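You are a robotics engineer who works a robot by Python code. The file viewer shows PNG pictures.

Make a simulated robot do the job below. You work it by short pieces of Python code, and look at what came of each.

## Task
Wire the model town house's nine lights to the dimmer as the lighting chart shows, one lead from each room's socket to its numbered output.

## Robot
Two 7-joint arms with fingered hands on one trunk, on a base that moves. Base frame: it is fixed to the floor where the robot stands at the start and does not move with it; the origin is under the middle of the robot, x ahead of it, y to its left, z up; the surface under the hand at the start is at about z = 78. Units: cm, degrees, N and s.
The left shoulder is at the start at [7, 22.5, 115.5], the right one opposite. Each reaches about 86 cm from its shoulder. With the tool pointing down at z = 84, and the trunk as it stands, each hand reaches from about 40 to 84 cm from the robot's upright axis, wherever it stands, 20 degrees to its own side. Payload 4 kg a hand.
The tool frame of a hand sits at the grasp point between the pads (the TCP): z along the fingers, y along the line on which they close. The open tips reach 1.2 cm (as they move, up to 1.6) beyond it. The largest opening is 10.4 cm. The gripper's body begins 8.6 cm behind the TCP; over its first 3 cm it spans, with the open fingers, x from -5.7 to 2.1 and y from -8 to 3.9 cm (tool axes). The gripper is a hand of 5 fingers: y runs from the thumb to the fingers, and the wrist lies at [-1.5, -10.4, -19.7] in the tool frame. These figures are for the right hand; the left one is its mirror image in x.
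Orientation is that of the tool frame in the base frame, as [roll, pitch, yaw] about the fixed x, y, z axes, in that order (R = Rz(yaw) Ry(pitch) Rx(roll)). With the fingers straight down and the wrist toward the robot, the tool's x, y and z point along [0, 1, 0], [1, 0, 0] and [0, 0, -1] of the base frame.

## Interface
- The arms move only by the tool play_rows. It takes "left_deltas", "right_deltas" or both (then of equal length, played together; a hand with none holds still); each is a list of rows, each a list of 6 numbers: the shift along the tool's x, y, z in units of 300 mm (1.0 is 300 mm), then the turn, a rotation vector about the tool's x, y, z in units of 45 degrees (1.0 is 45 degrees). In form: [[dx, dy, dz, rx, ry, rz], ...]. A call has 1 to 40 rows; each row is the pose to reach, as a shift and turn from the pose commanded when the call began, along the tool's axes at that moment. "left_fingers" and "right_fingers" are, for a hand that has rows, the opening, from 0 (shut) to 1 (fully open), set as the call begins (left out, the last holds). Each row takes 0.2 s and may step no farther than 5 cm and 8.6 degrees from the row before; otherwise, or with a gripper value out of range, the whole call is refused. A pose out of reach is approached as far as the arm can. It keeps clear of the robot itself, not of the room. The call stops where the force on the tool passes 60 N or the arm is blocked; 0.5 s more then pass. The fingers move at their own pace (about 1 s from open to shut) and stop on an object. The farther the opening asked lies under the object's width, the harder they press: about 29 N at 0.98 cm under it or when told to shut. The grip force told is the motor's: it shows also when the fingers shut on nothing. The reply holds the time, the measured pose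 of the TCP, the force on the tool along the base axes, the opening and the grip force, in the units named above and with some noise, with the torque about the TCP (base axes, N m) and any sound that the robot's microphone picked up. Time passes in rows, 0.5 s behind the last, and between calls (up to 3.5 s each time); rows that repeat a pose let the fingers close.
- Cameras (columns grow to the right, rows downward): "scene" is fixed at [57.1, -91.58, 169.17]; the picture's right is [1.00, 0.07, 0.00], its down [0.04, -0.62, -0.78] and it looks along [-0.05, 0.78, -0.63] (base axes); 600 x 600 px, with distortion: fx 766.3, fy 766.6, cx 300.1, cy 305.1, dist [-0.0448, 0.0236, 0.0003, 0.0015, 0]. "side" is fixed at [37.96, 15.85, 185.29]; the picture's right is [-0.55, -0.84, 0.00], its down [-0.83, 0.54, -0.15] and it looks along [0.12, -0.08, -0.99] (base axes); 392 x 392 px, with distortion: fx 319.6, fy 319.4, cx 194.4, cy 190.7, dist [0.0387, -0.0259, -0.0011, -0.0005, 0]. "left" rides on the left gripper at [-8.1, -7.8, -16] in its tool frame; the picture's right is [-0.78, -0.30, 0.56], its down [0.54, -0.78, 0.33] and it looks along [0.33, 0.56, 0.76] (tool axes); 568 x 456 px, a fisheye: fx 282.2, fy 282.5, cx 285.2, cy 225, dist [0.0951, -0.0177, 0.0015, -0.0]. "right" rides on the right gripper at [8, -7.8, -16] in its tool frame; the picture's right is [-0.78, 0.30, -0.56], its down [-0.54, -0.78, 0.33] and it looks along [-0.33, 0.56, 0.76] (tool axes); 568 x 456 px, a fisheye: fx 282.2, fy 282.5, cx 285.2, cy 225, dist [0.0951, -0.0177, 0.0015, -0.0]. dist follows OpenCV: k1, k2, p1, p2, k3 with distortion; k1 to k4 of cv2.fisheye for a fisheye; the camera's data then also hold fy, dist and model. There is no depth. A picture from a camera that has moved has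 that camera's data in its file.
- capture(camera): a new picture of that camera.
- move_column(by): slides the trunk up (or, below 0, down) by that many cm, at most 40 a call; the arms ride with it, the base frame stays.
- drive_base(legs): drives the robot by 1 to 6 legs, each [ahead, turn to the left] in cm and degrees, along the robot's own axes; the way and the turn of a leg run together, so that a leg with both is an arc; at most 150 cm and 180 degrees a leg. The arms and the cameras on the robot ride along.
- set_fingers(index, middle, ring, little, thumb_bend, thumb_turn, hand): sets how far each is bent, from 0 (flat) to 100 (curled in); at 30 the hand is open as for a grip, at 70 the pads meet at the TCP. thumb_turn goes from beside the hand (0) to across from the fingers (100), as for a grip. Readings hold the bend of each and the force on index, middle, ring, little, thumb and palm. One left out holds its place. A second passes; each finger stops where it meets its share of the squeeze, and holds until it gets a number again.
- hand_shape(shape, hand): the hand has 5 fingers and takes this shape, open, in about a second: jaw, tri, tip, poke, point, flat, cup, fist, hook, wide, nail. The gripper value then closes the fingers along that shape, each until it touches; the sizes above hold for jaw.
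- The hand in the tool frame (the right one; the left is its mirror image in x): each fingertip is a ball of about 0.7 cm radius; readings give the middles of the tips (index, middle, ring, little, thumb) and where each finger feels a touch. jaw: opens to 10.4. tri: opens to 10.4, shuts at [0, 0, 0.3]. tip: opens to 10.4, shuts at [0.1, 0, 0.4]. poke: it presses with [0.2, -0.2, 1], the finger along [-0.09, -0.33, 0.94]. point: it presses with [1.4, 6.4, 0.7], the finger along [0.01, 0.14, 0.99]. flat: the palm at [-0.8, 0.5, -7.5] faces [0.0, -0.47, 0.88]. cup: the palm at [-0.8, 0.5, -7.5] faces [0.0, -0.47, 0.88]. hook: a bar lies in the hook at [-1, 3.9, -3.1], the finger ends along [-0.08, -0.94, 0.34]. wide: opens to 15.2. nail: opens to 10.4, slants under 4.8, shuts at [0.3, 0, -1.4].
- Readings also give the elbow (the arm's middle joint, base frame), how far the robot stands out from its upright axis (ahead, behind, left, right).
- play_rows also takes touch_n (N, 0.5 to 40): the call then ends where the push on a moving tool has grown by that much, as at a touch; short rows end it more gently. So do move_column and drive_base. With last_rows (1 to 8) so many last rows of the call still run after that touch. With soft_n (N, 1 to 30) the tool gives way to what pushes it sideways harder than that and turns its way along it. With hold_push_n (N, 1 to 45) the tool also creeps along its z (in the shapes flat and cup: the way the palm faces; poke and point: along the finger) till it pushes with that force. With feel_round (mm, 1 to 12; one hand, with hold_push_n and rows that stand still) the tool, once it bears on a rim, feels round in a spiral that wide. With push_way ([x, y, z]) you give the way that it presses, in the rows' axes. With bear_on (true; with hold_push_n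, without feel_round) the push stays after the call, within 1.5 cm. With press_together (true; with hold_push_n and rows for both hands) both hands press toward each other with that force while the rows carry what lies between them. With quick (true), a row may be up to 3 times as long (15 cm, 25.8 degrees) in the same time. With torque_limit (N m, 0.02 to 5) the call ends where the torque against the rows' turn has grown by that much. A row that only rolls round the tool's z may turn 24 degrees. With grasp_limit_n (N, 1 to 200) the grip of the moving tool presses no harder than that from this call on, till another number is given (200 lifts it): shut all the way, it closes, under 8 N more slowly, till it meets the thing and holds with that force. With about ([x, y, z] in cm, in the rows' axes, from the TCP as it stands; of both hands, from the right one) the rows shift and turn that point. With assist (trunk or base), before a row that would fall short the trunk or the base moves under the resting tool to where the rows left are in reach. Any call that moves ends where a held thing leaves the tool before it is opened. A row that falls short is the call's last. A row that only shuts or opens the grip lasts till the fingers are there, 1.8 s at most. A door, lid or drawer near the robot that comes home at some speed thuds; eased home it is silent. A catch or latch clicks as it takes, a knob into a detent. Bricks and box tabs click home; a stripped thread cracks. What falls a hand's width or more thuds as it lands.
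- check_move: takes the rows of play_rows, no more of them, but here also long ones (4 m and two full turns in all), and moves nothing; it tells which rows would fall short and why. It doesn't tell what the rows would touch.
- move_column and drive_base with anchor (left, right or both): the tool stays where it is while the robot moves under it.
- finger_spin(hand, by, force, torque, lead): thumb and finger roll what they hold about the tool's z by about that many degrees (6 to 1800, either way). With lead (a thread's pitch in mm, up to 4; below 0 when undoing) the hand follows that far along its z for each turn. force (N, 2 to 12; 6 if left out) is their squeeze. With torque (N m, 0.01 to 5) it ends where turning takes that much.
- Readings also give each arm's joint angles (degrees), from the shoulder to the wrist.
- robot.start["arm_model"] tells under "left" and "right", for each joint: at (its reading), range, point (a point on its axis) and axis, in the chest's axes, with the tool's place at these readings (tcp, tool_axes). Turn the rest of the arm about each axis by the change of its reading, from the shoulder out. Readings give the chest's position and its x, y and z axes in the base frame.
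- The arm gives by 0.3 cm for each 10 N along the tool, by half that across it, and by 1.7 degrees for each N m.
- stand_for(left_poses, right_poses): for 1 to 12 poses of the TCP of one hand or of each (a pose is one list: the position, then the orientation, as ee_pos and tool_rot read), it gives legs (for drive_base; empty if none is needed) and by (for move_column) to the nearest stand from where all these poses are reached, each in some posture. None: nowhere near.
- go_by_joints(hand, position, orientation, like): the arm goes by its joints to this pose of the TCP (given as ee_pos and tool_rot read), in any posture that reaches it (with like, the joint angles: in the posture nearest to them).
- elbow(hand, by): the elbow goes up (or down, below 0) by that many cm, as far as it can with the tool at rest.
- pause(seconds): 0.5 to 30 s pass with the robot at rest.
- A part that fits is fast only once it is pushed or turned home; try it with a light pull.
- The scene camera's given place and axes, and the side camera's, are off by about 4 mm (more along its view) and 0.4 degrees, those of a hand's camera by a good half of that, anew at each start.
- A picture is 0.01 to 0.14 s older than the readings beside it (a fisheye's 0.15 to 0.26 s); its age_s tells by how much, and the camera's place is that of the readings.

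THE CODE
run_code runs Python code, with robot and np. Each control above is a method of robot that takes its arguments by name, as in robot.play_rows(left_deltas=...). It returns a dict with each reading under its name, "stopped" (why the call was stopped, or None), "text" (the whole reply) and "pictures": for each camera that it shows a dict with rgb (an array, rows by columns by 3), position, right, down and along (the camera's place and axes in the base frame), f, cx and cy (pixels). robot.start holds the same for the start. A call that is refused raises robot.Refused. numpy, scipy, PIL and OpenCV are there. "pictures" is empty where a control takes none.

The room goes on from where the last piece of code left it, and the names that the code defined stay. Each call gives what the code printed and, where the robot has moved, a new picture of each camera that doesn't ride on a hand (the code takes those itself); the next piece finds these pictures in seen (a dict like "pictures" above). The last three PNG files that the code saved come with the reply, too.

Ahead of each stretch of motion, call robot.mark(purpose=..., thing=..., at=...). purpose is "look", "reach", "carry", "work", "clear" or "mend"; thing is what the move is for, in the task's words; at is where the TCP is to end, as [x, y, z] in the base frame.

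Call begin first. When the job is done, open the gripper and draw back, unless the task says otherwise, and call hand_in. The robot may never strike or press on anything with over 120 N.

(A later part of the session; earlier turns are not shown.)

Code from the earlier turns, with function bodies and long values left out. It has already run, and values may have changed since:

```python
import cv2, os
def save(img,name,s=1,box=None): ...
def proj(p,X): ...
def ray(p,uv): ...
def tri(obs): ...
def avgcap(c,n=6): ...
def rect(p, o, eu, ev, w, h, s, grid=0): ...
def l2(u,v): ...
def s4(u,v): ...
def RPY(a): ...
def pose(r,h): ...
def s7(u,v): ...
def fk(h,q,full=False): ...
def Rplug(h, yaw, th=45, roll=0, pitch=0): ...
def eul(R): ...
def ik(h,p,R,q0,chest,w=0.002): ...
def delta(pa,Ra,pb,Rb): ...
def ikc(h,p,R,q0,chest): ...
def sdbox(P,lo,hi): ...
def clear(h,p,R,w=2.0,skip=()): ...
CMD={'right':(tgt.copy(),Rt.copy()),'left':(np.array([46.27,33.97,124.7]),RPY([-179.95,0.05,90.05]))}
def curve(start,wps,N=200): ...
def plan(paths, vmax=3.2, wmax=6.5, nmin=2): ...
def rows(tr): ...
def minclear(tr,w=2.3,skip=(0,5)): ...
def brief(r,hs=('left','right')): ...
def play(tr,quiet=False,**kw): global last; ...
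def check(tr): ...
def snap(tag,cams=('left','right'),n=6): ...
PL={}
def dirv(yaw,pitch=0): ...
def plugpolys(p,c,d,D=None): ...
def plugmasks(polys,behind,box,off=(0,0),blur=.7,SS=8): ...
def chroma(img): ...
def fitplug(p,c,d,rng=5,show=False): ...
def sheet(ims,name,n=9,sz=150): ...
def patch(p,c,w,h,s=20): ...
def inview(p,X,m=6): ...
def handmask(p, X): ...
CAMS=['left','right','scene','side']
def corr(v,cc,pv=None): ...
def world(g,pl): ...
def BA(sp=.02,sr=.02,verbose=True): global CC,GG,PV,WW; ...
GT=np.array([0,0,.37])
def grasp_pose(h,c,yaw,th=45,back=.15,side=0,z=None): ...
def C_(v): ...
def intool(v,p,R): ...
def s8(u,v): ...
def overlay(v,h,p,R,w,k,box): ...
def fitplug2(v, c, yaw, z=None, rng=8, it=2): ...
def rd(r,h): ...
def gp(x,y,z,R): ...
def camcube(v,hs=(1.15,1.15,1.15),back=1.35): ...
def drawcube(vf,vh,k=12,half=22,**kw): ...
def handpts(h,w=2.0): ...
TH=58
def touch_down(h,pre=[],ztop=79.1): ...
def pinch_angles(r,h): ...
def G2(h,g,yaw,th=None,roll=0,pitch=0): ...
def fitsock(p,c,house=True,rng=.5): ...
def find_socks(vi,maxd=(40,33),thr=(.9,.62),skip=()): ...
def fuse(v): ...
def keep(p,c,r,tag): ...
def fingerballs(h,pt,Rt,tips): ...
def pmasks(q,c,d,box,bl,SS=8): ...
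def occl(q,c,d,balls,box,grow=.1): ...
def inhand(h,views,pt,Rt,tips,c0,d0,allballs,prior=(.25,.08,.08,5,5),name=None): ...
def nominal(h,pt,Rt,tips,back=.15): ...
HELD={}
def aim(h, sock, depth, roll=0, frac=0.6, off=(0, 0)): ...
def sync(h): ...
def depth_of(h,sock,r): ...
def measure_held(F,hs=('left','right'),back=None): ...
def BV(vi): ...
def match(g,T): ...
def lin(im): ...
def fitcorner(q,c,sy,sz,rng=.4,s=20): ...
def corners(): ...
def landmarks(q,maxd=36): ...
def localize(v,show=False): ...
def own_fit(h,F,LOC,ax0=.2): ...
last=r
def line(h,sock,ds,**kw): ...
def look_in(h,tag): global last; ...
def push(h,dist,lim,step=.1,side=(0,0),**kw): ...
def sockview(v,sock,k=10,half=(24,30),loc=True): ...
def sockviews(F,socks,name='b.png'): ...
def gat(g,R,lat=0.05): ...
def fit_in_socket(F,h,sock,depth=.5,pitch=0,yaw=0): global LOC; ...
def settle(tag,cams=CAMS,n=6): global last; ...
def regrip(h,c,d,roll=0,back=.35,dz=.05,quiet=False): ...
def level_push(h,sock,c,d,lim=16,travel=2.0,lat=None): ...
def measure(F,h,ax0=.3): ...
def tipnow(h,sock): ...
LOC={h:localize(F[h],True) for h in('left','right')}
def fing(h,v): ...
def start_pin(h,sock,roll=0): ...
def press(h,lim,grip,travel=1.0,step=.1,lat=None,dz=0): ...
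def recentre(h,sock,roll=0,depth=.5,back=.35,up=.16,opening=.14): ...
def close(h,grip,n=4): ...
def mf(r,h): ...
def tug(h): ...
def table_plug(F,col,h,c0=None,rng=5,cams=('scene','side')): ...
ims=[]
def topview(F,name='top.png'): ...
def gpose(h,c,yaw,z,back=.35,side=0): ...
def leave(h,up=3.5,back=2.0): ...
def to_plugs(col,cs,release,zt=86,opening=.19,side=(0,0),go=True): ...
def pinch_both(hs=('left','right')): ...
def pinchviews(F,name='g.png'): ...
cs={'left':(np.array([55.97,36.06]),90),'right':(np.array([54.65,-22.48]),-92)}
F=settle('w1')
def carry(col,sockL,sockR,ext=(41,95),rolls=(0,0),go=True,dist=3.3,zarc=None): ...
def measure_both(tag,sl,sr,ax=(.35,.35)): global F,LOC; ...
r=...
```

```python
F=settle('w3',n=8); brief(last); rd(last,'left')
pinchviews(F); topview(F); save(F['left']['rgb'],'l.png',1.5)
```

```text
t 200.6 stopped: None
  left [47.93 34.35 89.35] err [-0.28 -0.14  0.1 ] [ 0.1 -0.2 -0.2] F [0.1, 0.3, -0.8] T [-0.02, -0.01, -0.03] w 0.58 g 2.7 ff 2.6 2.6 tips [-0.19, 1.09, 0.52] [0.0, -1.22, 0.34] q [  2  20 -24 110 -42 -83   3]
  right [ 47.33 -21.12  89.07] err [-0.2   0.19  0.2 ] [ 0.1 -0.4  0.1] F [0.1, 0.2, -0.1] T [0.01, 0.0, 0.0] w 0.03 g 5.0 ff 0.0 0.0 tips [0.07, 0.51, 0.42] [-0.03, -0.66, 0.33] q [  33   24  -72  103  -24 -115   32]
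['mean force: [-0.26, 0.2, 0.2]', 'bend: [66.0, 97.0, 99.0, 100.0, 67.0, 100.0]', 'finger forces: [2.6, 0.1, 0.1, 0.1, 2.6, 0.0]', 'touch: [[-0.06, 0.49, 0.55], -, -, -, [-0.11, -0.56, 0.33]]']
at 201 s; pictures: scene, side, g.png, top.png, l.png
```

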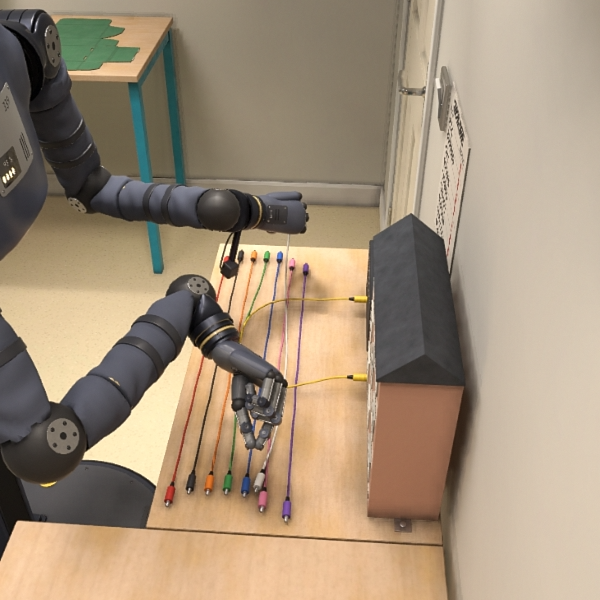

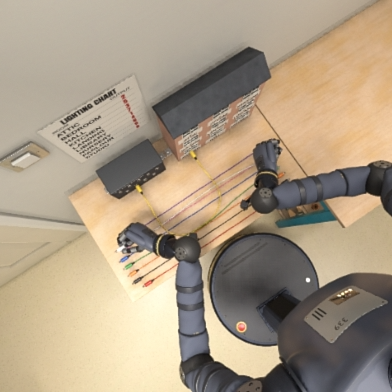

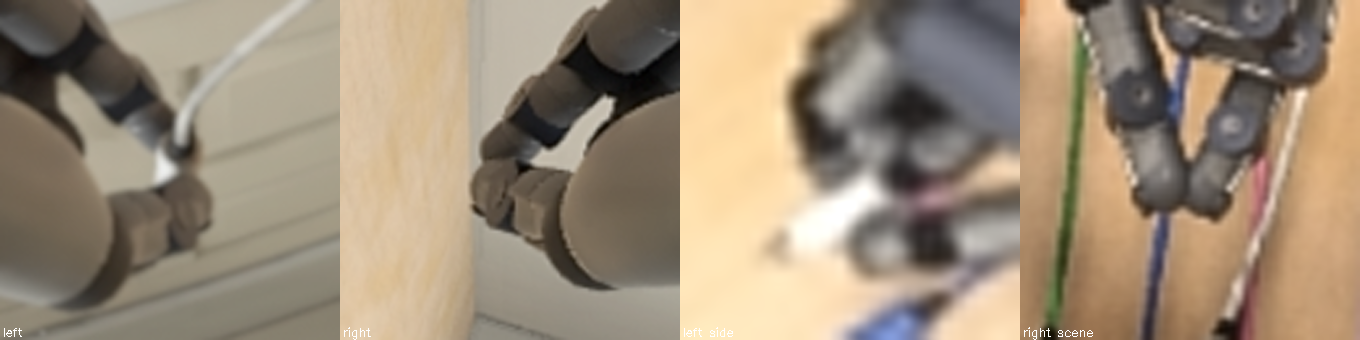

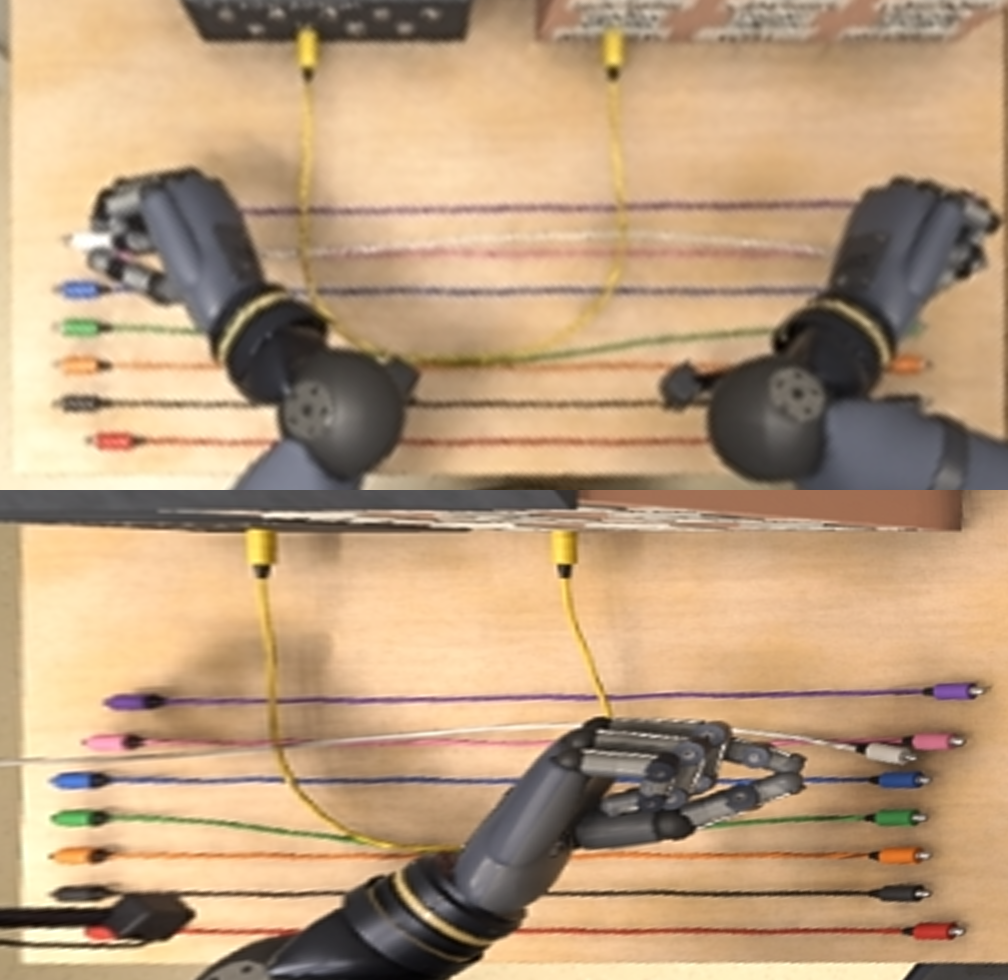

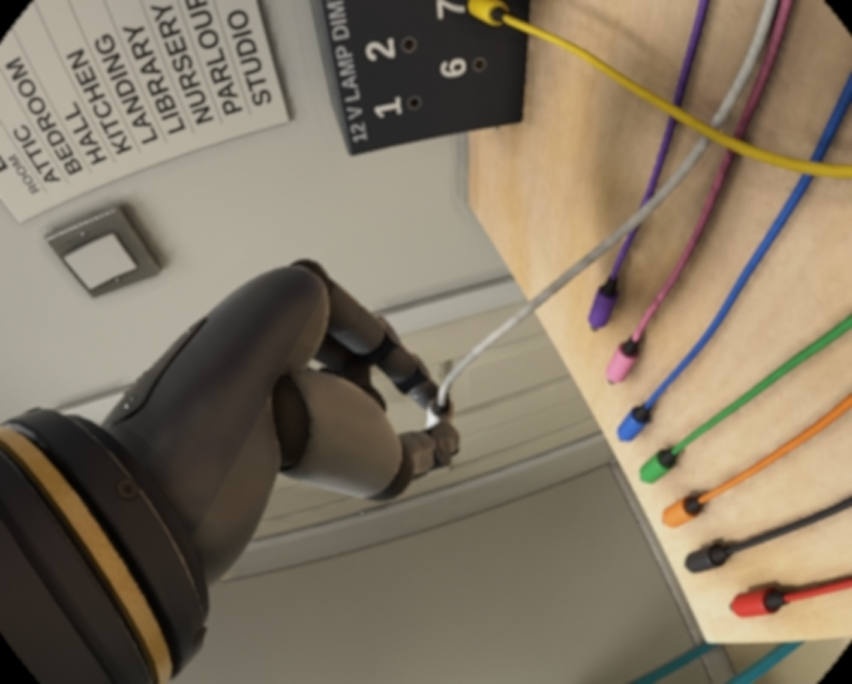

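```python
for o in table_plug(F,'white','right',[47.1,-19.2,0],4,('scene',)): pass
CMD['left']=(np.array([48.0,34.4,89.33]),pose(last,'left')[1]); CMD['right']=(np.array([47.4,-21.17,89.0]),pose(last,'right')[1])
robot.mark(purpose='mend',thing='the white lead, house end',at=[47.6,-16.2,83])
tr=plan({'left':[(CMD['left'][0]+[.3,3.6,-2.5],CMD['left'][1])],'right':[(np.array([47.8,-15.5,84.5]),Rplug('right',-96,TH))]},vmax=.9); c=check(tr); print(c)
r=play(tr,right_fingers=0.16); rd(r,'left')
F=settle('w4',n=8)
save(F['scene']['rgb'],'s.png',9,(215,415,315,525)); save(F['right']['rgb'],'r.png',3,(100,150,380,400))
```

```text
white right scene [ 47.14 -19.46  78.57] -97.9 0.35
every row is in reach
t 203.5 stopped: None
  left [48.17 37.99 86.81] err [-0.13 -0.01 -0.02] [-0.  -0.1  0. ] F [1.2, 0.3, 0.1] T [-0.05, 0.0, -0.02] w 0.58 g 2.5 ff 2.6 2.6 tips [-0.19, 1.09, 0.52] [0.0, -1.22, 0.34] q [  0  24 -21 106 -40 -77   6]
  right [ 47.6  -15.59  84.6 ] err [-0.2  -0.09  0.1 ] [ 0.1 -0.1 -0.1] F [0.4, -1.0, 0.2] T [-0.02, -0.02, -0.02] w 1.65 g 0.1 ff 0.1 0.0 tips [0.07, 1.47, 0.37] [-0.05, -1.63, 0.28] q [  27    8  -64   84  -36 -112   32]
  > left joints allow a turn about the tool's z of: [220.0, -160.0]
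  > right joints allow a turn about the tool's z of: [40.0, -160.0]
['bend: [66.0, 97.0, 99.0, 100.0, 67.0, 100.0]', 'finger forces: [2.6, 0.0, 0.0, 0.0, 2.6, 0.0]', 'touch: [[-0.07, 0.47, 0.47], -, -, -, [-0.14, -0.65, 0.39]]']
at 204 s; pictures: scene, side, s.png, r.png
```

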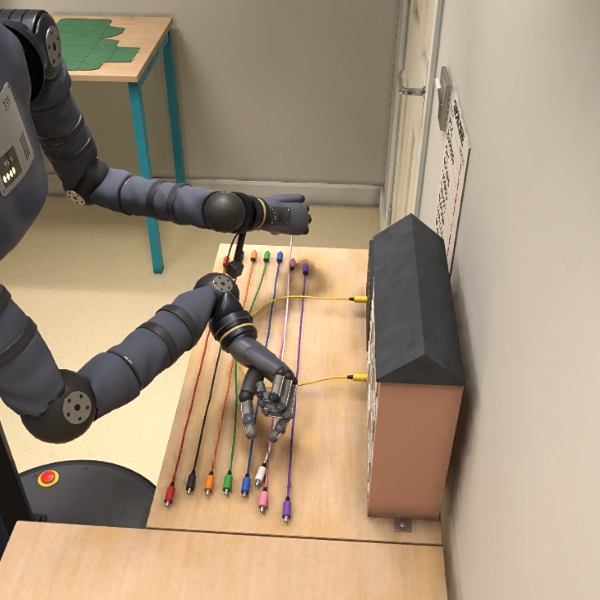

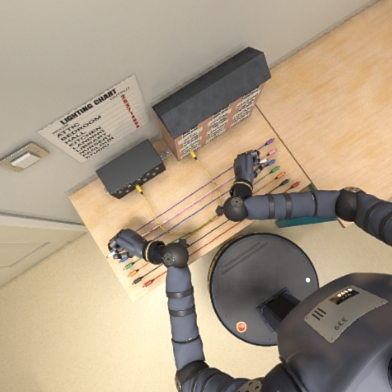

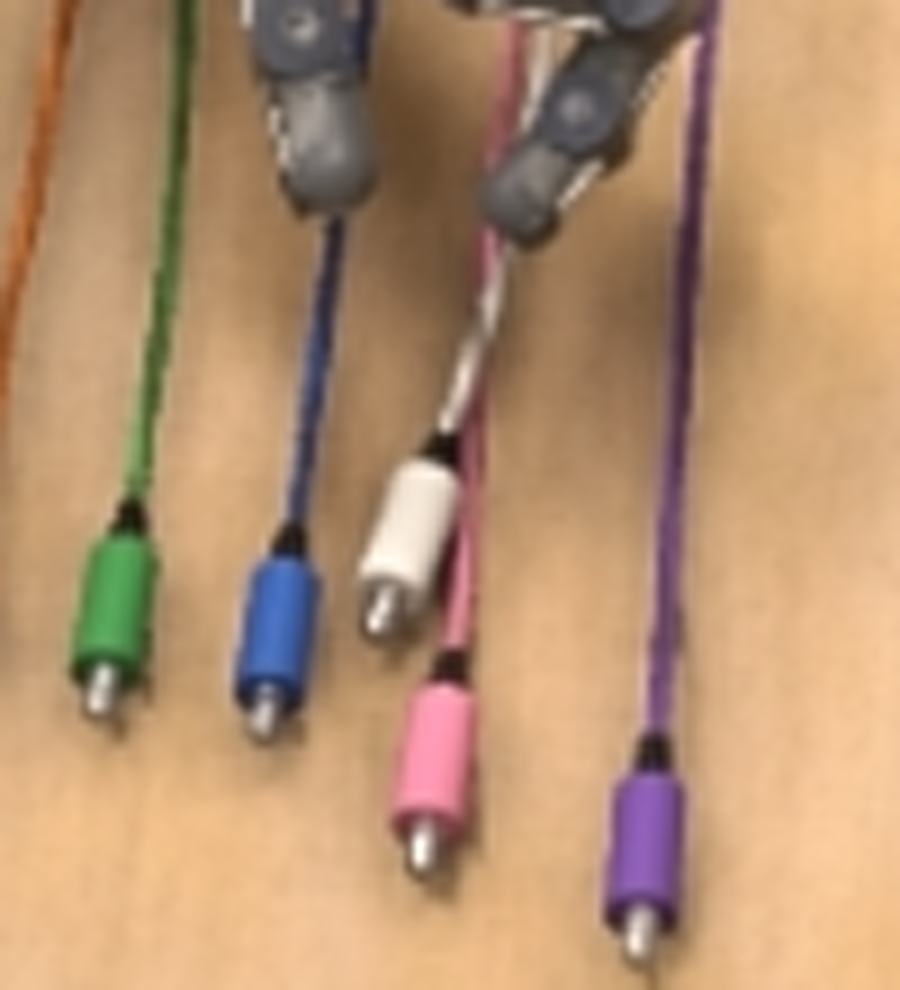

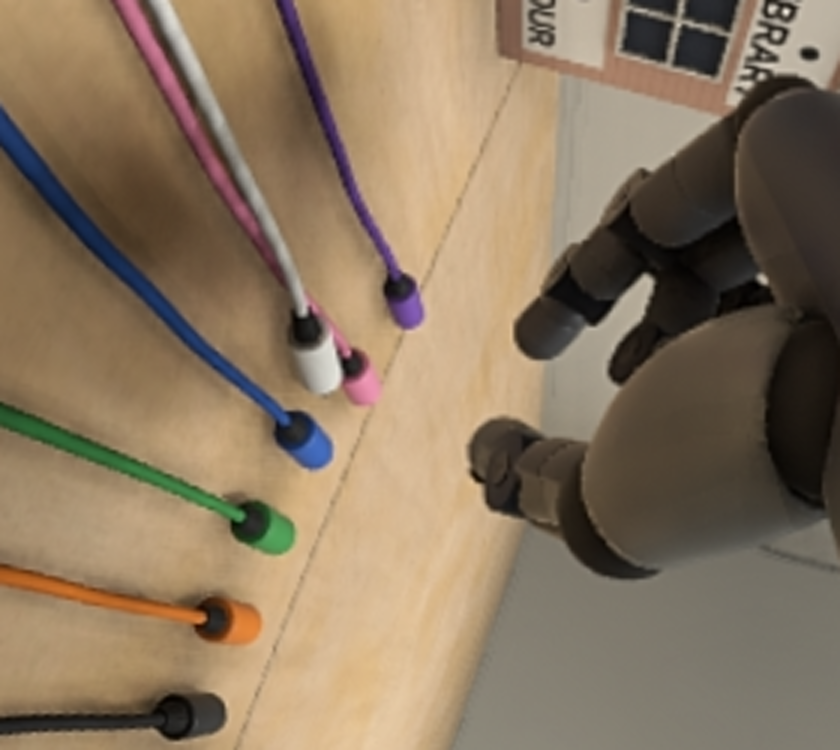

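```python
F=snap('w0',CAMS,8)
o=table_plug(F,'white','right',[47.1,-18.2,0],4,('scene','side'))
save(F['scene']['rgb'],'s.png',2)
save(F['right']['rgb'],'r.png',2)
topview(F)
```

```text
white right scene [ 47.19 -18.22  78.57] -99.9 0.35
   white right side [ 45.35 -20.43  78.57] -91.9 0.1
at 204 s; pictures: s.png, r.png, top.png
```

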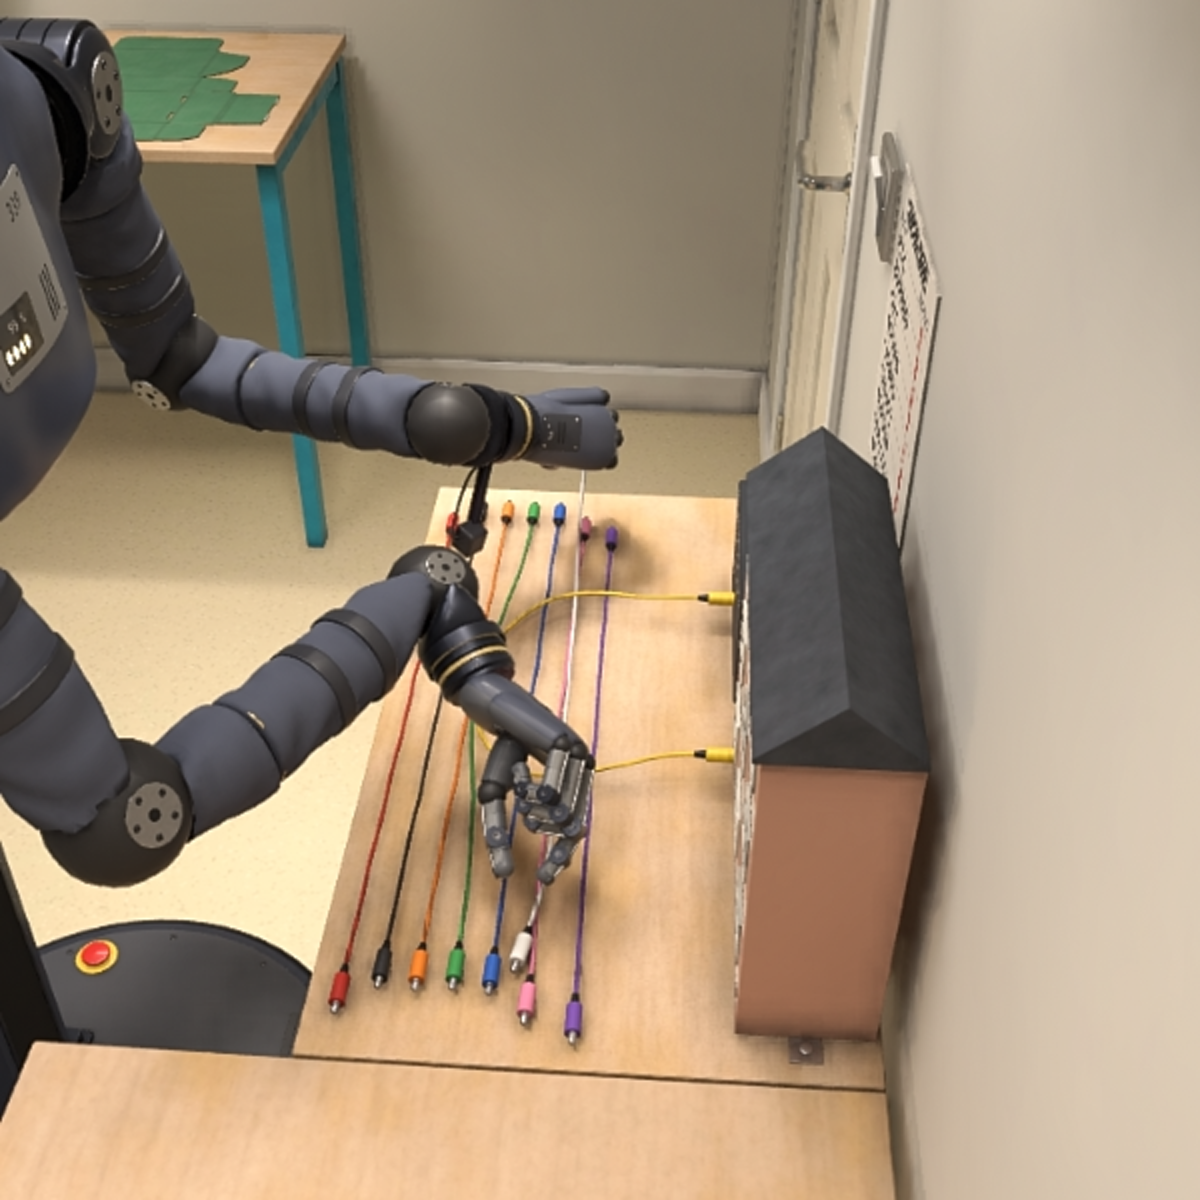

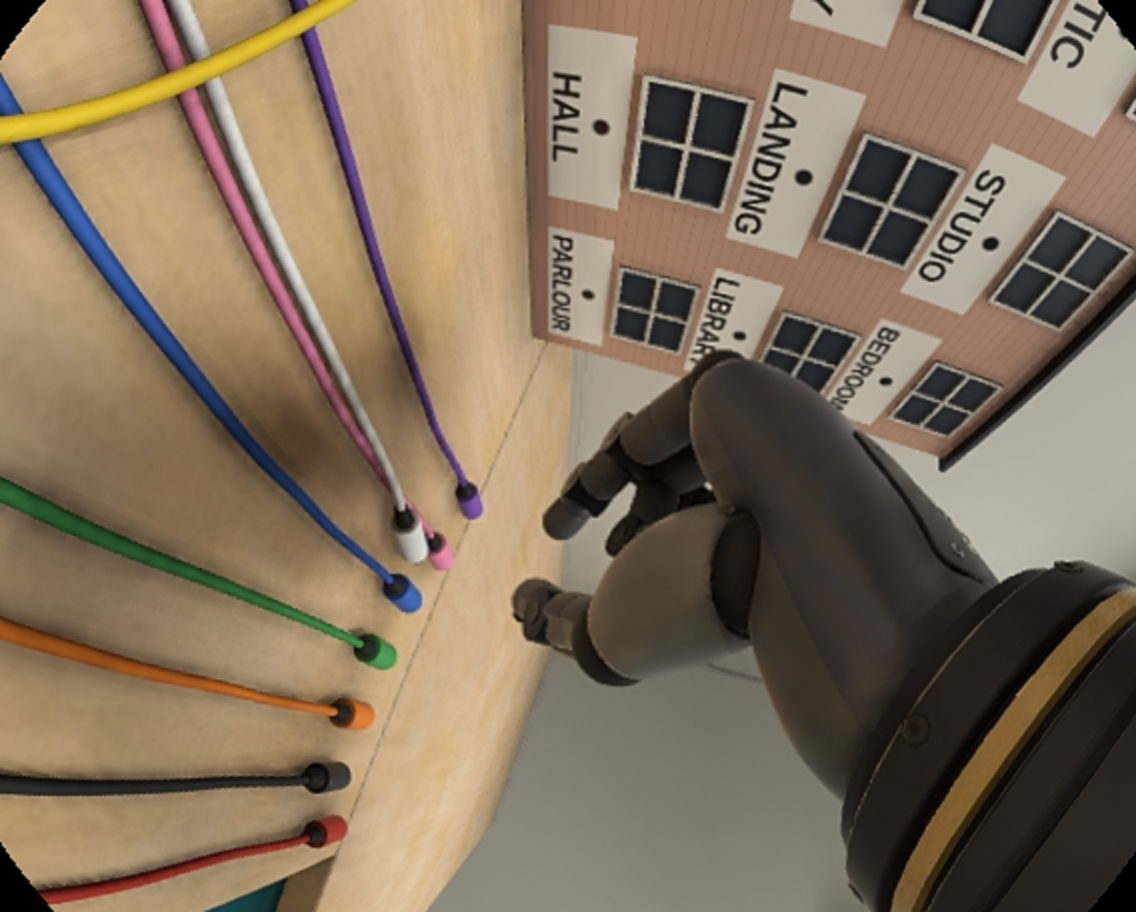

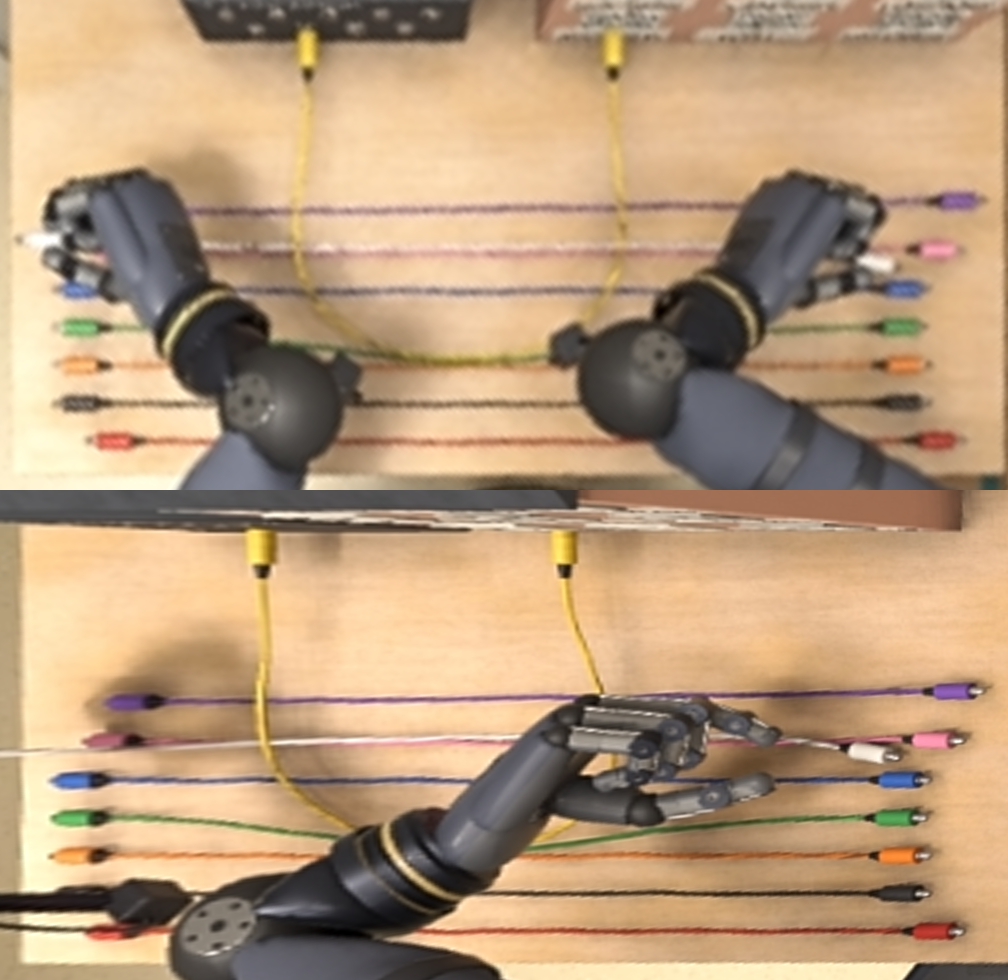

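```python
LOC={h:localize(F[h],True) for h in('left','right')}
print({h:(LOC[h][1].round(2),CMD[h][0].round(2)) for h in LOC})
q=LOC['right'][0]
T=rect(q,[52,-10,78.35],[0,-1,0],[-1,0,0],16,10,50); T2=rect(C_(F['scene']),[52,-10,78.35],[0,-1,0],[-1,0,0],16,10,50)
for im in(T,T2):
    for x in range(43,52): cv2.line(im,(0,int((52-x)*50)),(20,int((52-x)*50)),(255,0,0),1); cv2.putText(im,str(x),(22,int((52-x)*50)+4),0,.4,(255,0,0))
    for y in range(-25,-10): cv2.line(im,(int((-10-y)*50),0),(int((-10-y)*50),15),(255,0,0),1); cv2.putText(im,str(y),(int((-10-y)*50)-12,28),0,.4,(255,0,0))
p,R=gpose('right',[47.19,-18.22],-99,78.9,side=.2)
for i in(0,4):
    b=p+R@np.array(last['right_fingertips'][i]); print(b.round(2))
    for im in(T,T2): cv2.circle(im,(int((-10-b[1])*50),int((52-b[0])*50)),31,(0,255,0),1)
save(np.vstack([T,T2]),'top.png')
print(check({'right':[(p,R)]}))
```

```text
localize left [-0.02  0.01  0.   -0.   -0.01 -0.01] 2 pts, median err 0.01 max 0.0
  localize right [ 0.04  0.05 -0.1   0.07  0.01  0.12] 22 pts, median err 0.15 max 0.5
{'left': (array([48.16, 37.99, 86.94]), array([48.3 , 38.  , 86.83])), 'right': (array([ 47.46, -15.53,  84.67]), array([ 47.8, -15.5,  84.5]))}
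[ 48.98 -18.11  78.64]
[ 45.92 -17.61  78.79]
every row is in reach
at 204 s; pictures: scene, side, top.png
```

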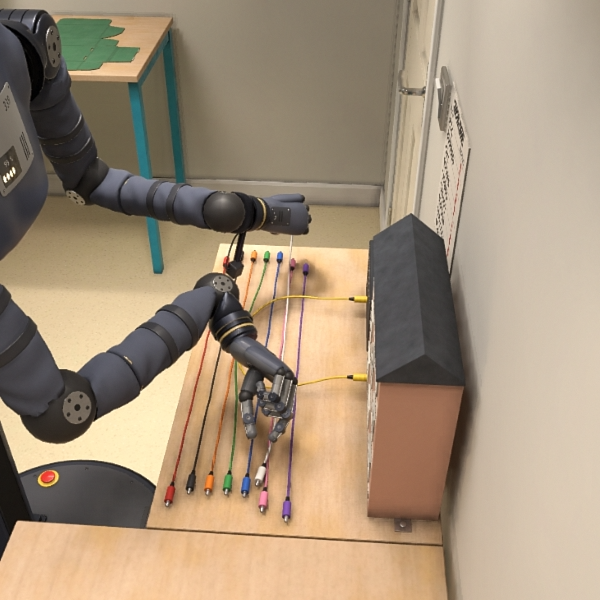

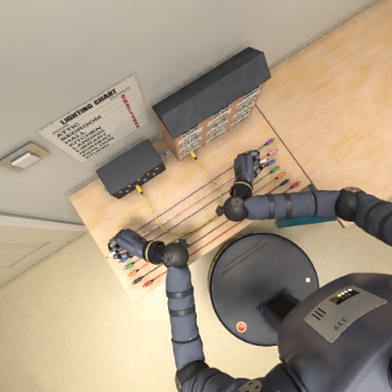

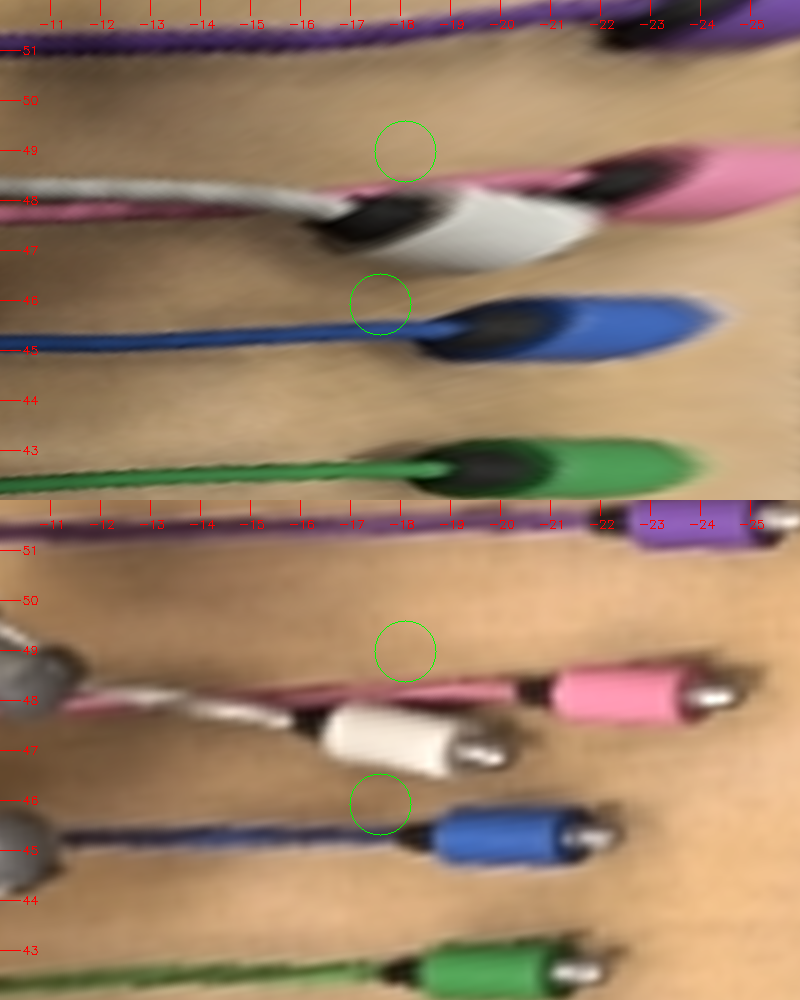

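```python
sync('right')
c=np.array([47.22,-18.2]); g=gpose('right',c,-99,79.45,side=.22)
tr=plan({'right':[(g[0]+[0,.15,1.6],g[1]),g]},vmax=1.6); tr['right'].append(tr['right'][-1]); print(len(tr['right']),check(tr))
robot.mark(purpose='mend',thing='the house plug of the white lead',at=list(g[0]))
r=play(tr,touch_n=4)
F=settle('w1',n=8); LOC={h:localize(F[h],True) for h in('left','right')}
print(LOC['right'][1].round(2),CMD['right'][0].round(2),last['right_ee_pos'])
def gripview(F,h,name='g.png',k=5,m=60):
    q=LOC[h][0] if h in LOC else C_(F[h]); x=225 if h=='left' else 212
    a=cv2.resize((255*(F[h]['rgb'][215:345,x:x+130]/255.)**.75).astype(np.uint8),(520,520),interpolation=cv2.INTER_CUBIC)
    cam='side' if h=='left' else 'scene'; q=C_(F[cam]); c=pose(last,h)[0]; uv=proj(q,c).astype(int); m=int(q['f']/np.linalg.norm(c-q['position'])*4.5)
    b=cv2.resize(q['rgb'][uv[1]-m:uv[1]+m,uv[0]-m:uv[0]+m],(520,520),interpolation=cv2.INTER_CUBIC)
    save(np.hstack([a,b]),name)
gripview(F,'right')
```

```text
6 every row is in reach
t 206.8 stopped: None
  right [ 47.63 -17.37  79.49] err [0.01 0.22 0.04] [0.  0.1 0.1] F [0.0, 0.2, -0.3] T [0.02, 0.04, 0.02] w 1.65 g 0.1 ff 0.0 0.0 tips [0.07, 1.47, 0.37] [-0.05, -1.63, 0.28] q [  25    6  -62   74  -36 -106   38]
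  > right joints allow a turn about the tool's z of: [40.0, -140.0]
  localize left [-0.    0.01  0.   -0.   -0.   -0.  ] 2 pts, median err 0.01 max 0.0
  localize right [-0.06  0.    0.02 -0.   -0.01  0.02] 17 pts, median err 0.13 max 0.3
[ 47.67 -17.4   79.46] [ 47.62 -17.59  79.45] [47.65, -17.38, 79.51]
at 207 s; pictures: scene, side, g.png
```

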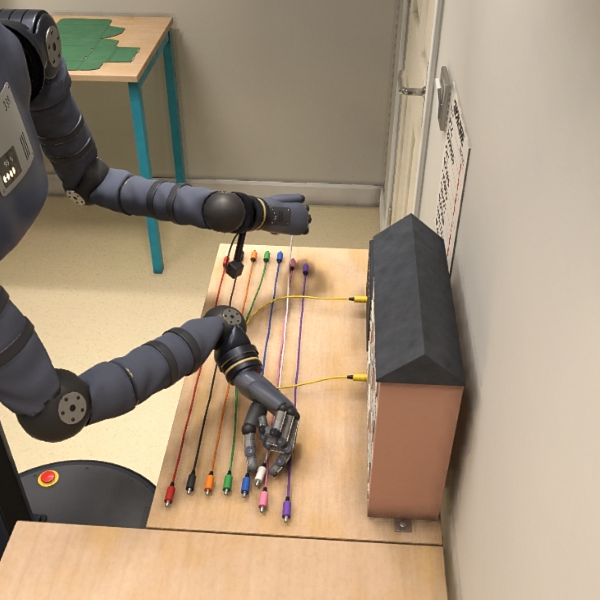

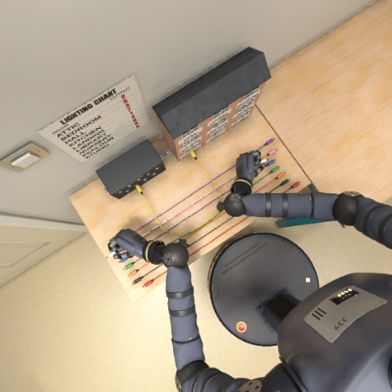

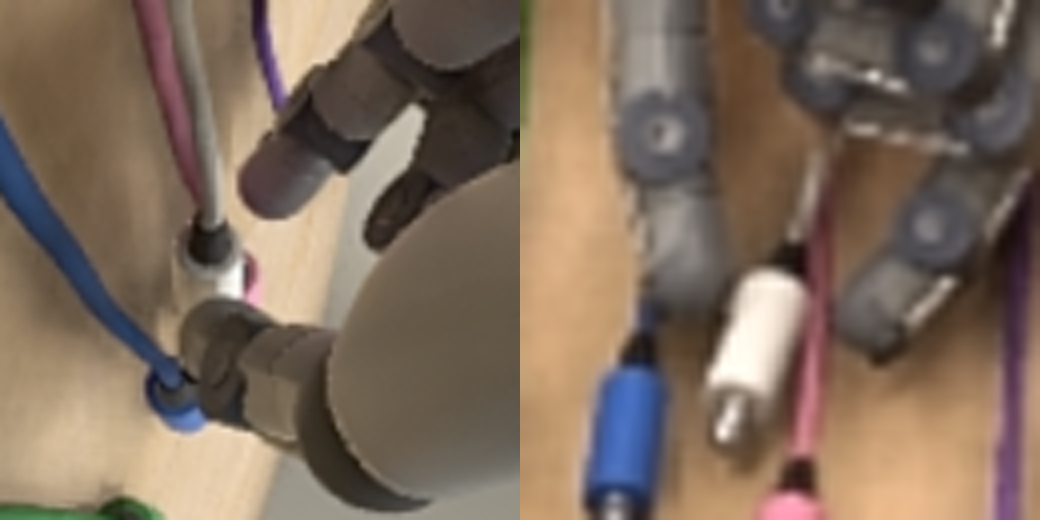

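```python
sync('right')
def touch_down2(h,tgt,lim=2.0,back=.04,z0=79.06):
    p,R=tgt; zs=[z for z in (79.2,79.06,78.96,78.88,78.8,78.72,78.64) if z<CMD[h][0][2]-.04]
    tr={h:[(np.array([p[0],p[1],z]),R) for z in zs]}
    if back: tr[h].append((tr[h][-1][0]+[0,0,back],R))
    r=play(tr,touch_n=lim,quiet=True,**({'last_rows':1} if back else {})); m=pose(r,h)[0]
    if np.abs(m[:2]-p[:2]).max()<.3: CMD[h]=(np.array([p[0]*.7+m[0]*.3,p[1]*.7+m[1]*.3,m[2]]),R)
    print(h,'touch_down',m,'F',r[h+'_wrist_force'],'ff',r[h+'_finger forces'],r[h+'_touch'],r['stopped'] and r['stopped'][:60])
    return r
r=touch_down2('right',g)
r=play({h:[CMD[h]]*5 for h in('left','right')},grasp_limit_n=5,quiet=True,left_fingers=0.0,right_fingers=0.0)
for h in('left','right'): print(h,'pinch',r[h+'_ee_pos'],'g',r[h+'_gripper_force'],'ff',r[h+'_finger forces'][0],r[h+'_finger forces'][4],'ang',pinch_angles(r,h),'tips',r[h+'_fingertips'][0],r[h+'_fingertips'][4],'F',mf(r,h),r['stopped'])
F=snap('w2',CAMS,8); gripview(F,'right')
```

```text
Traceback (most recent call last):
  File "code84", line 10, in <module>
    r=touch_down2('right',g)
  File "code84", line 8, in touch_down2
    print(h,'touch_down',m,'F',r[h+'_wrist_force'],'ff',r[h+'_finger forces'],r[h+'_touch'],r['stopped'] and r['stopped'][:60])
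                                                                              ~^^^^^^^^^^^^
KeyError: 'right_touch'
at 210 s; pictures: scene, side
```

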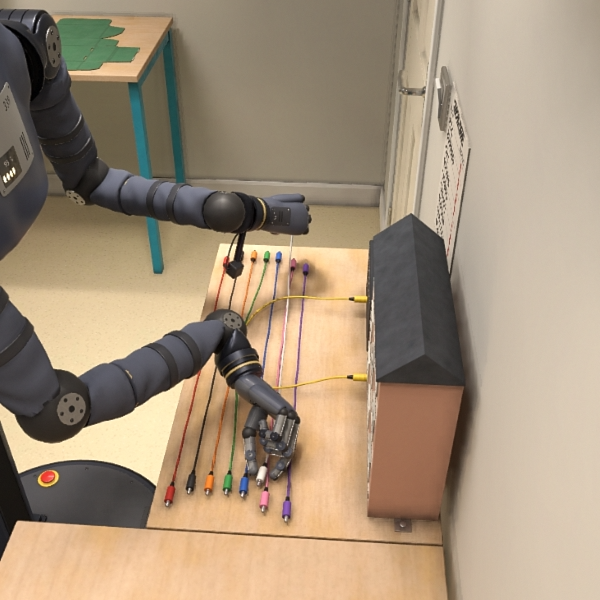

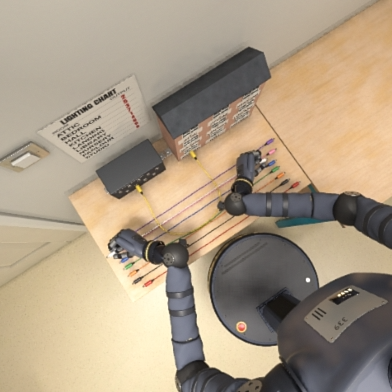

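```python
def touch_down2(h,tgt,lim=2.0,back=.04):
    p,R=tgt; zs=[z for z in (79.2,79.06,78.96,78.88,78.8,78.72,78.64) if z<CMD[h][0][2]-.04]
    tr={h:[(np.array([p[0],p[1],z]),R) for z in zs]}
    if back: tr[h].append((tr[h][-1][0]+[0,0,back],R))
    r=play(tr,touch_n=lim,quiet=True,**({'last_rows':1} if back else {})); m=pose(r,h)[0]
    if np.abs(m[:2]-p[:2]).max()<.3: CMD[h]=(np.array([p[0]*.7+m[0]*.3,p[1]*.7+m[1]*.3,m[2]]),R)
    print(h,'touch_down',m,'F',r[h+'_wrist_force'],'ff',r[h+'_finger forces'],r['stopped'] and r['stopped'][:60])
    return r
brief(last,['right']); F=snap('w2',CAMS,8); gripview(F,'right'); print(localize(F['right'],True)[1].round(2))
```

```text
t 209.4 stopped: None
  right [ 47.71 -17.73  78.96] err [ 0.06 -0.1   0.  ] [0.  0.2 0.1] F [0.3, 0.3, -0.4] T [0.03, 0.0, 0.0] w 1.64 g 0.0 ff 0.1 0.0 tips [0.02, 1.54, 0.4] [-0.05, -1.63, 0.28] q [  25    7  -62   73  -36 -105   39]
  > right joints allow a turn about the tool's z of: [40.0, -140.0]
  > a touch in row 6; it went on from row 8
  localize right [-0.02 -0.01  0.01  0.02  0.    0.04] 16 pts, median err 0.16 max 0.3
[ 47.73 -17.74  78.98]
at 210 s; pictures: g.png
```

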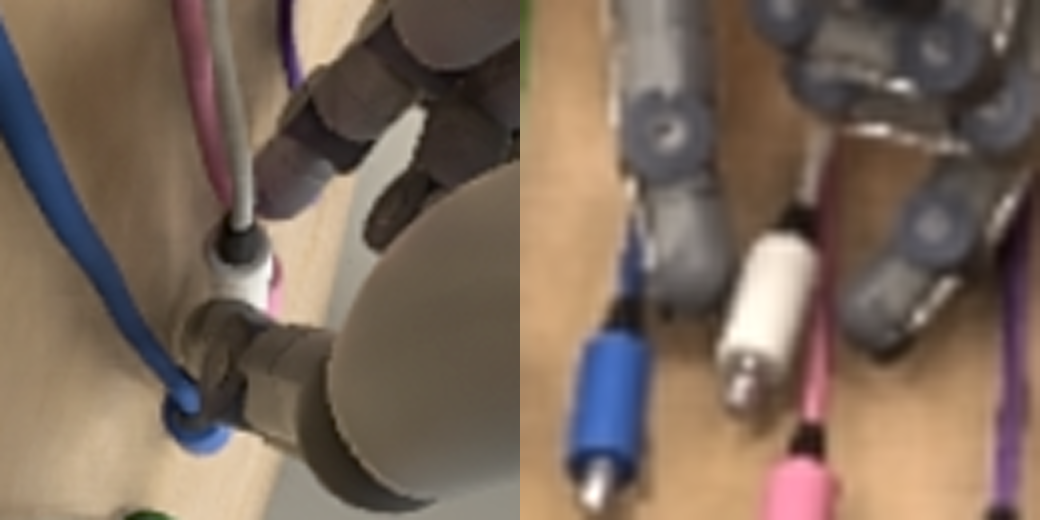

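```python
r=play({h:[CMD[h]]*5 for h in('left','right')},grasp_limit_n=5,quiet=True,left_fingers=0.0,right_fingers=0.0)
def pp(r,hs=('left','right')):
    for h in hs: print(h,'pos',r[h+'_ee_pos'],'w',r[h+'_gripper_width'],'g',r[h+'_gripper_force'],'ff',r[h+'_finger forces'][0],r[h+'_finger forces'][4],'ang',pinch_angles(r,h),'tips',r[h+'_fingertips'][0],r[h+'_fingertips'][4],'F',mf(r,h),r['stopped'])
pp(r)
F=snap('w3',CAMS,8); pinchviews(F); gripview(F,'right','h.png')
```

```text
left pos [48.16, 37.99, 86.81] w 0.53 g 2.6 ff 2.9 2.8 ang [-9, 7] tips [-0.19, 1.09, 0.52] [0.0, -1.22, 0.34] F [0.06, -0.12, -0.09] None
right pos [47.69, -17.69, 79.02] w 0.38 g 5.2 ff 5.5 6.8 ang [19, 5] tips [0.21, 0.58, 0.34] [-0.09, -1.51, 0.34] F [-0.03, -0.01, 0.57] None
at 212 s; pictures: scene, side, g.png, h.png
```

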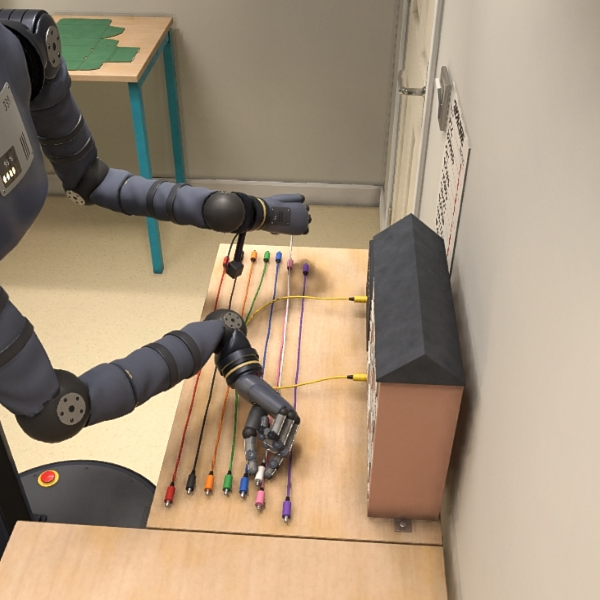

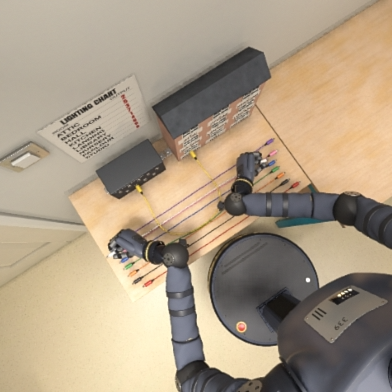

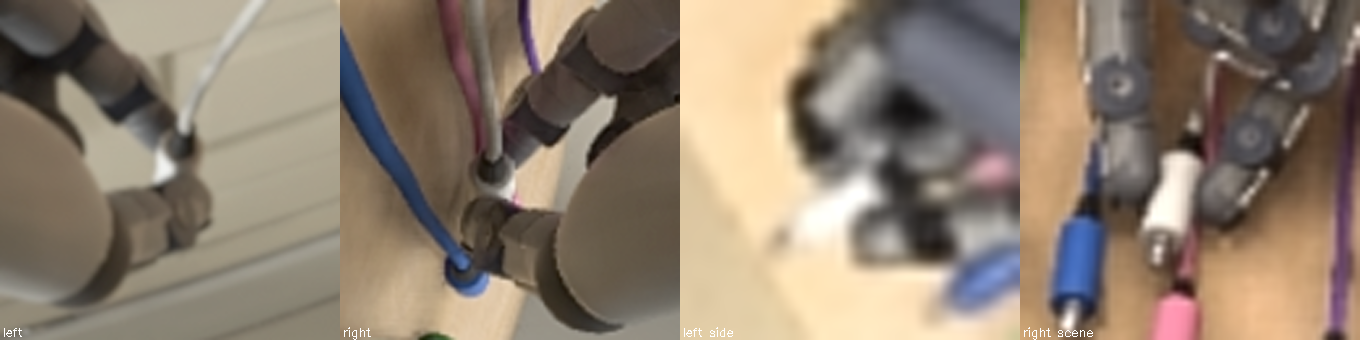

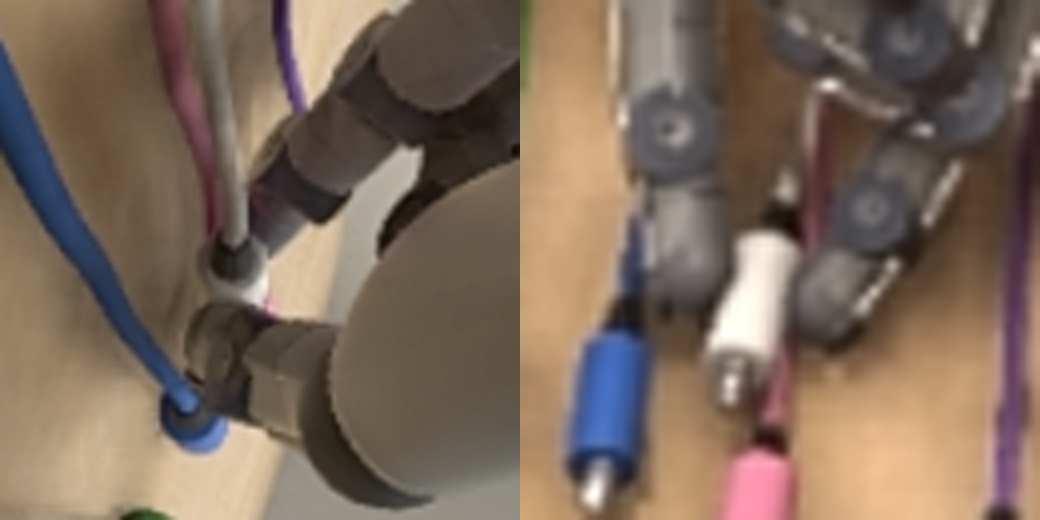

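```python
def yaw_of(h,R=None):
    R=CMD[h][1] if R is None else R
    d=R@np.array([(-1 if h=='right' else 1)*np.cos(np.radians(TH)),0,np.sin(np.radians(TH))]); return np.degrees(np.arctan2(d[1],d[0]))
def gnow(h): return CMD[h][0]+CMD[h][1]@GT
def showtr(tr,k=3):
    for i in list(range(0,len(tr['left']),k))+[len(tr['left'])-1]:
        a,b=tr['left'][i],tr['right'][i]; ga,gb=a[0]+a[1]@GT,b[0]+b[1]@GT
        print(i,ga.round(1),round(yaw_of('left',a[1])),gb.round(1),round(yaw_of('right',b[1])),'span',round(np.linalg.norm(ga-gb),1))
gl,gr=gnow('left'),gnow('right'); print(gl,gr)
eL=WW[6]+[-3.3,0,.33]; eR=WW['NURSERY']+[-3.3,0,.33]
W={'left':[G2('left',gl+[0,-.4,.1],86),G2('left',[45.5,37.2,88],80),G2('left',[40,36.5,95],66),G2('left',[44,32,98],40),G2('left',[55.5,26,88],5),G2('left',eL,0)],
   'right':[G2('right',gr+[0,.6,1.8],-98),G2('right',[45.3,-16,86],-86),G2('right',[40,-14.5,95],-66),G2('right',[44,-8,98],-40),G2('right',[55.5,-.2,93],-5),G2('right',eR,0)]}
tr=plan(W,vmax=2.9); print(len(tr['left']),check(tr),minclear(tr,.7)); showtr(tr)
```

```text
[48.31049067 38.31325969 86.63338283] [ 47.5980153  -17.942842    78.76392987]
24 every row is in reach {'left': {'dimmer': (3.92, 1, 23), 'table': (3.33, 1, 23)}, 'right': {'house': (3.92, 1, 23), 'table': (1.77, 1, 0)}}
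0 [48.3 38.  86.7] 87 [ 47.6 -17.6  79.9] -99 span 56.0
3 [46.5 37.4 87.5] 82 [ 46.1 -16.3  84.5] -90 span 53.8
6 [42.1 36.9 91.4] 74 [ 42.1 -15.3  91.1] -76 span 52.2
9 [40.4 35.8 96.1] 61 [ 40.4 -13.4  96.1] -60 span 49.3
12 [43.9 32.1 98. ] 40 [43.9 -8.1 98. ] -40 span 40.1
15 [49.5 28.5 94.4] 20 [49.5 -3.3 96.2] -20 span 31.8
18 [55.1 26.1 88.4] 6 [55.1 -0.3 93.2] -6 span 26.8
21 [58.4 25.4 83.8] 1 [58.4  0.5 91.1] -1 span 25.9
23 [59.8 25.3 81.4] 0 [59.7  0.6 90.1] 0 span 26.1
at 212 s; pictures: scene, side
```

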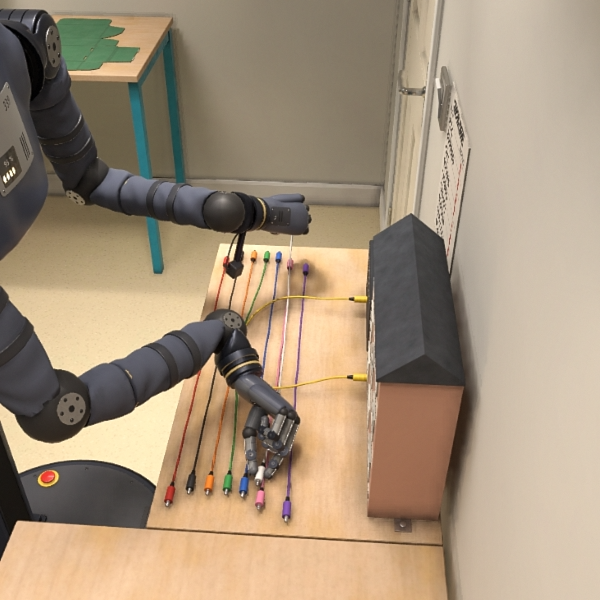

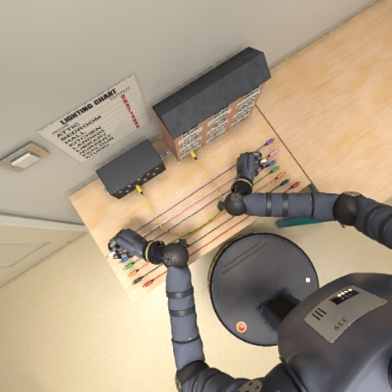

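```python
robot.mark(purpose='carry',thing='the white lead, to output 6 and the nursery socket',at=list(G2('right',eR,0)[0]))
tr=plan({h:W[h][:1] for h in W},vmax=.7); r=play(tr,quiet=True); pp(r)
F=settle('w4',n=6); pinchviews(F)
```

```text
left pos [48.15, 37.62, 86.96] w 0.53 g 3.9 ff 3.0 2.9 ang [-15, 6] tips [-0.19, 1.09, 0.52] [0.0, -1.22, 0.34] F [0.4, -0.4, 0.1] None
right pos [47.61, -17.27, 80.87] w 0.15 g 5.3 ff 6.7 6.8 ang [10, 15] tips [0.13, 0.63, 0.5] [-0.09, -1.51, 0.34] F [0.2, -1.2, 0.2] None
at 213 s; pictures: scene, side, g.png
```

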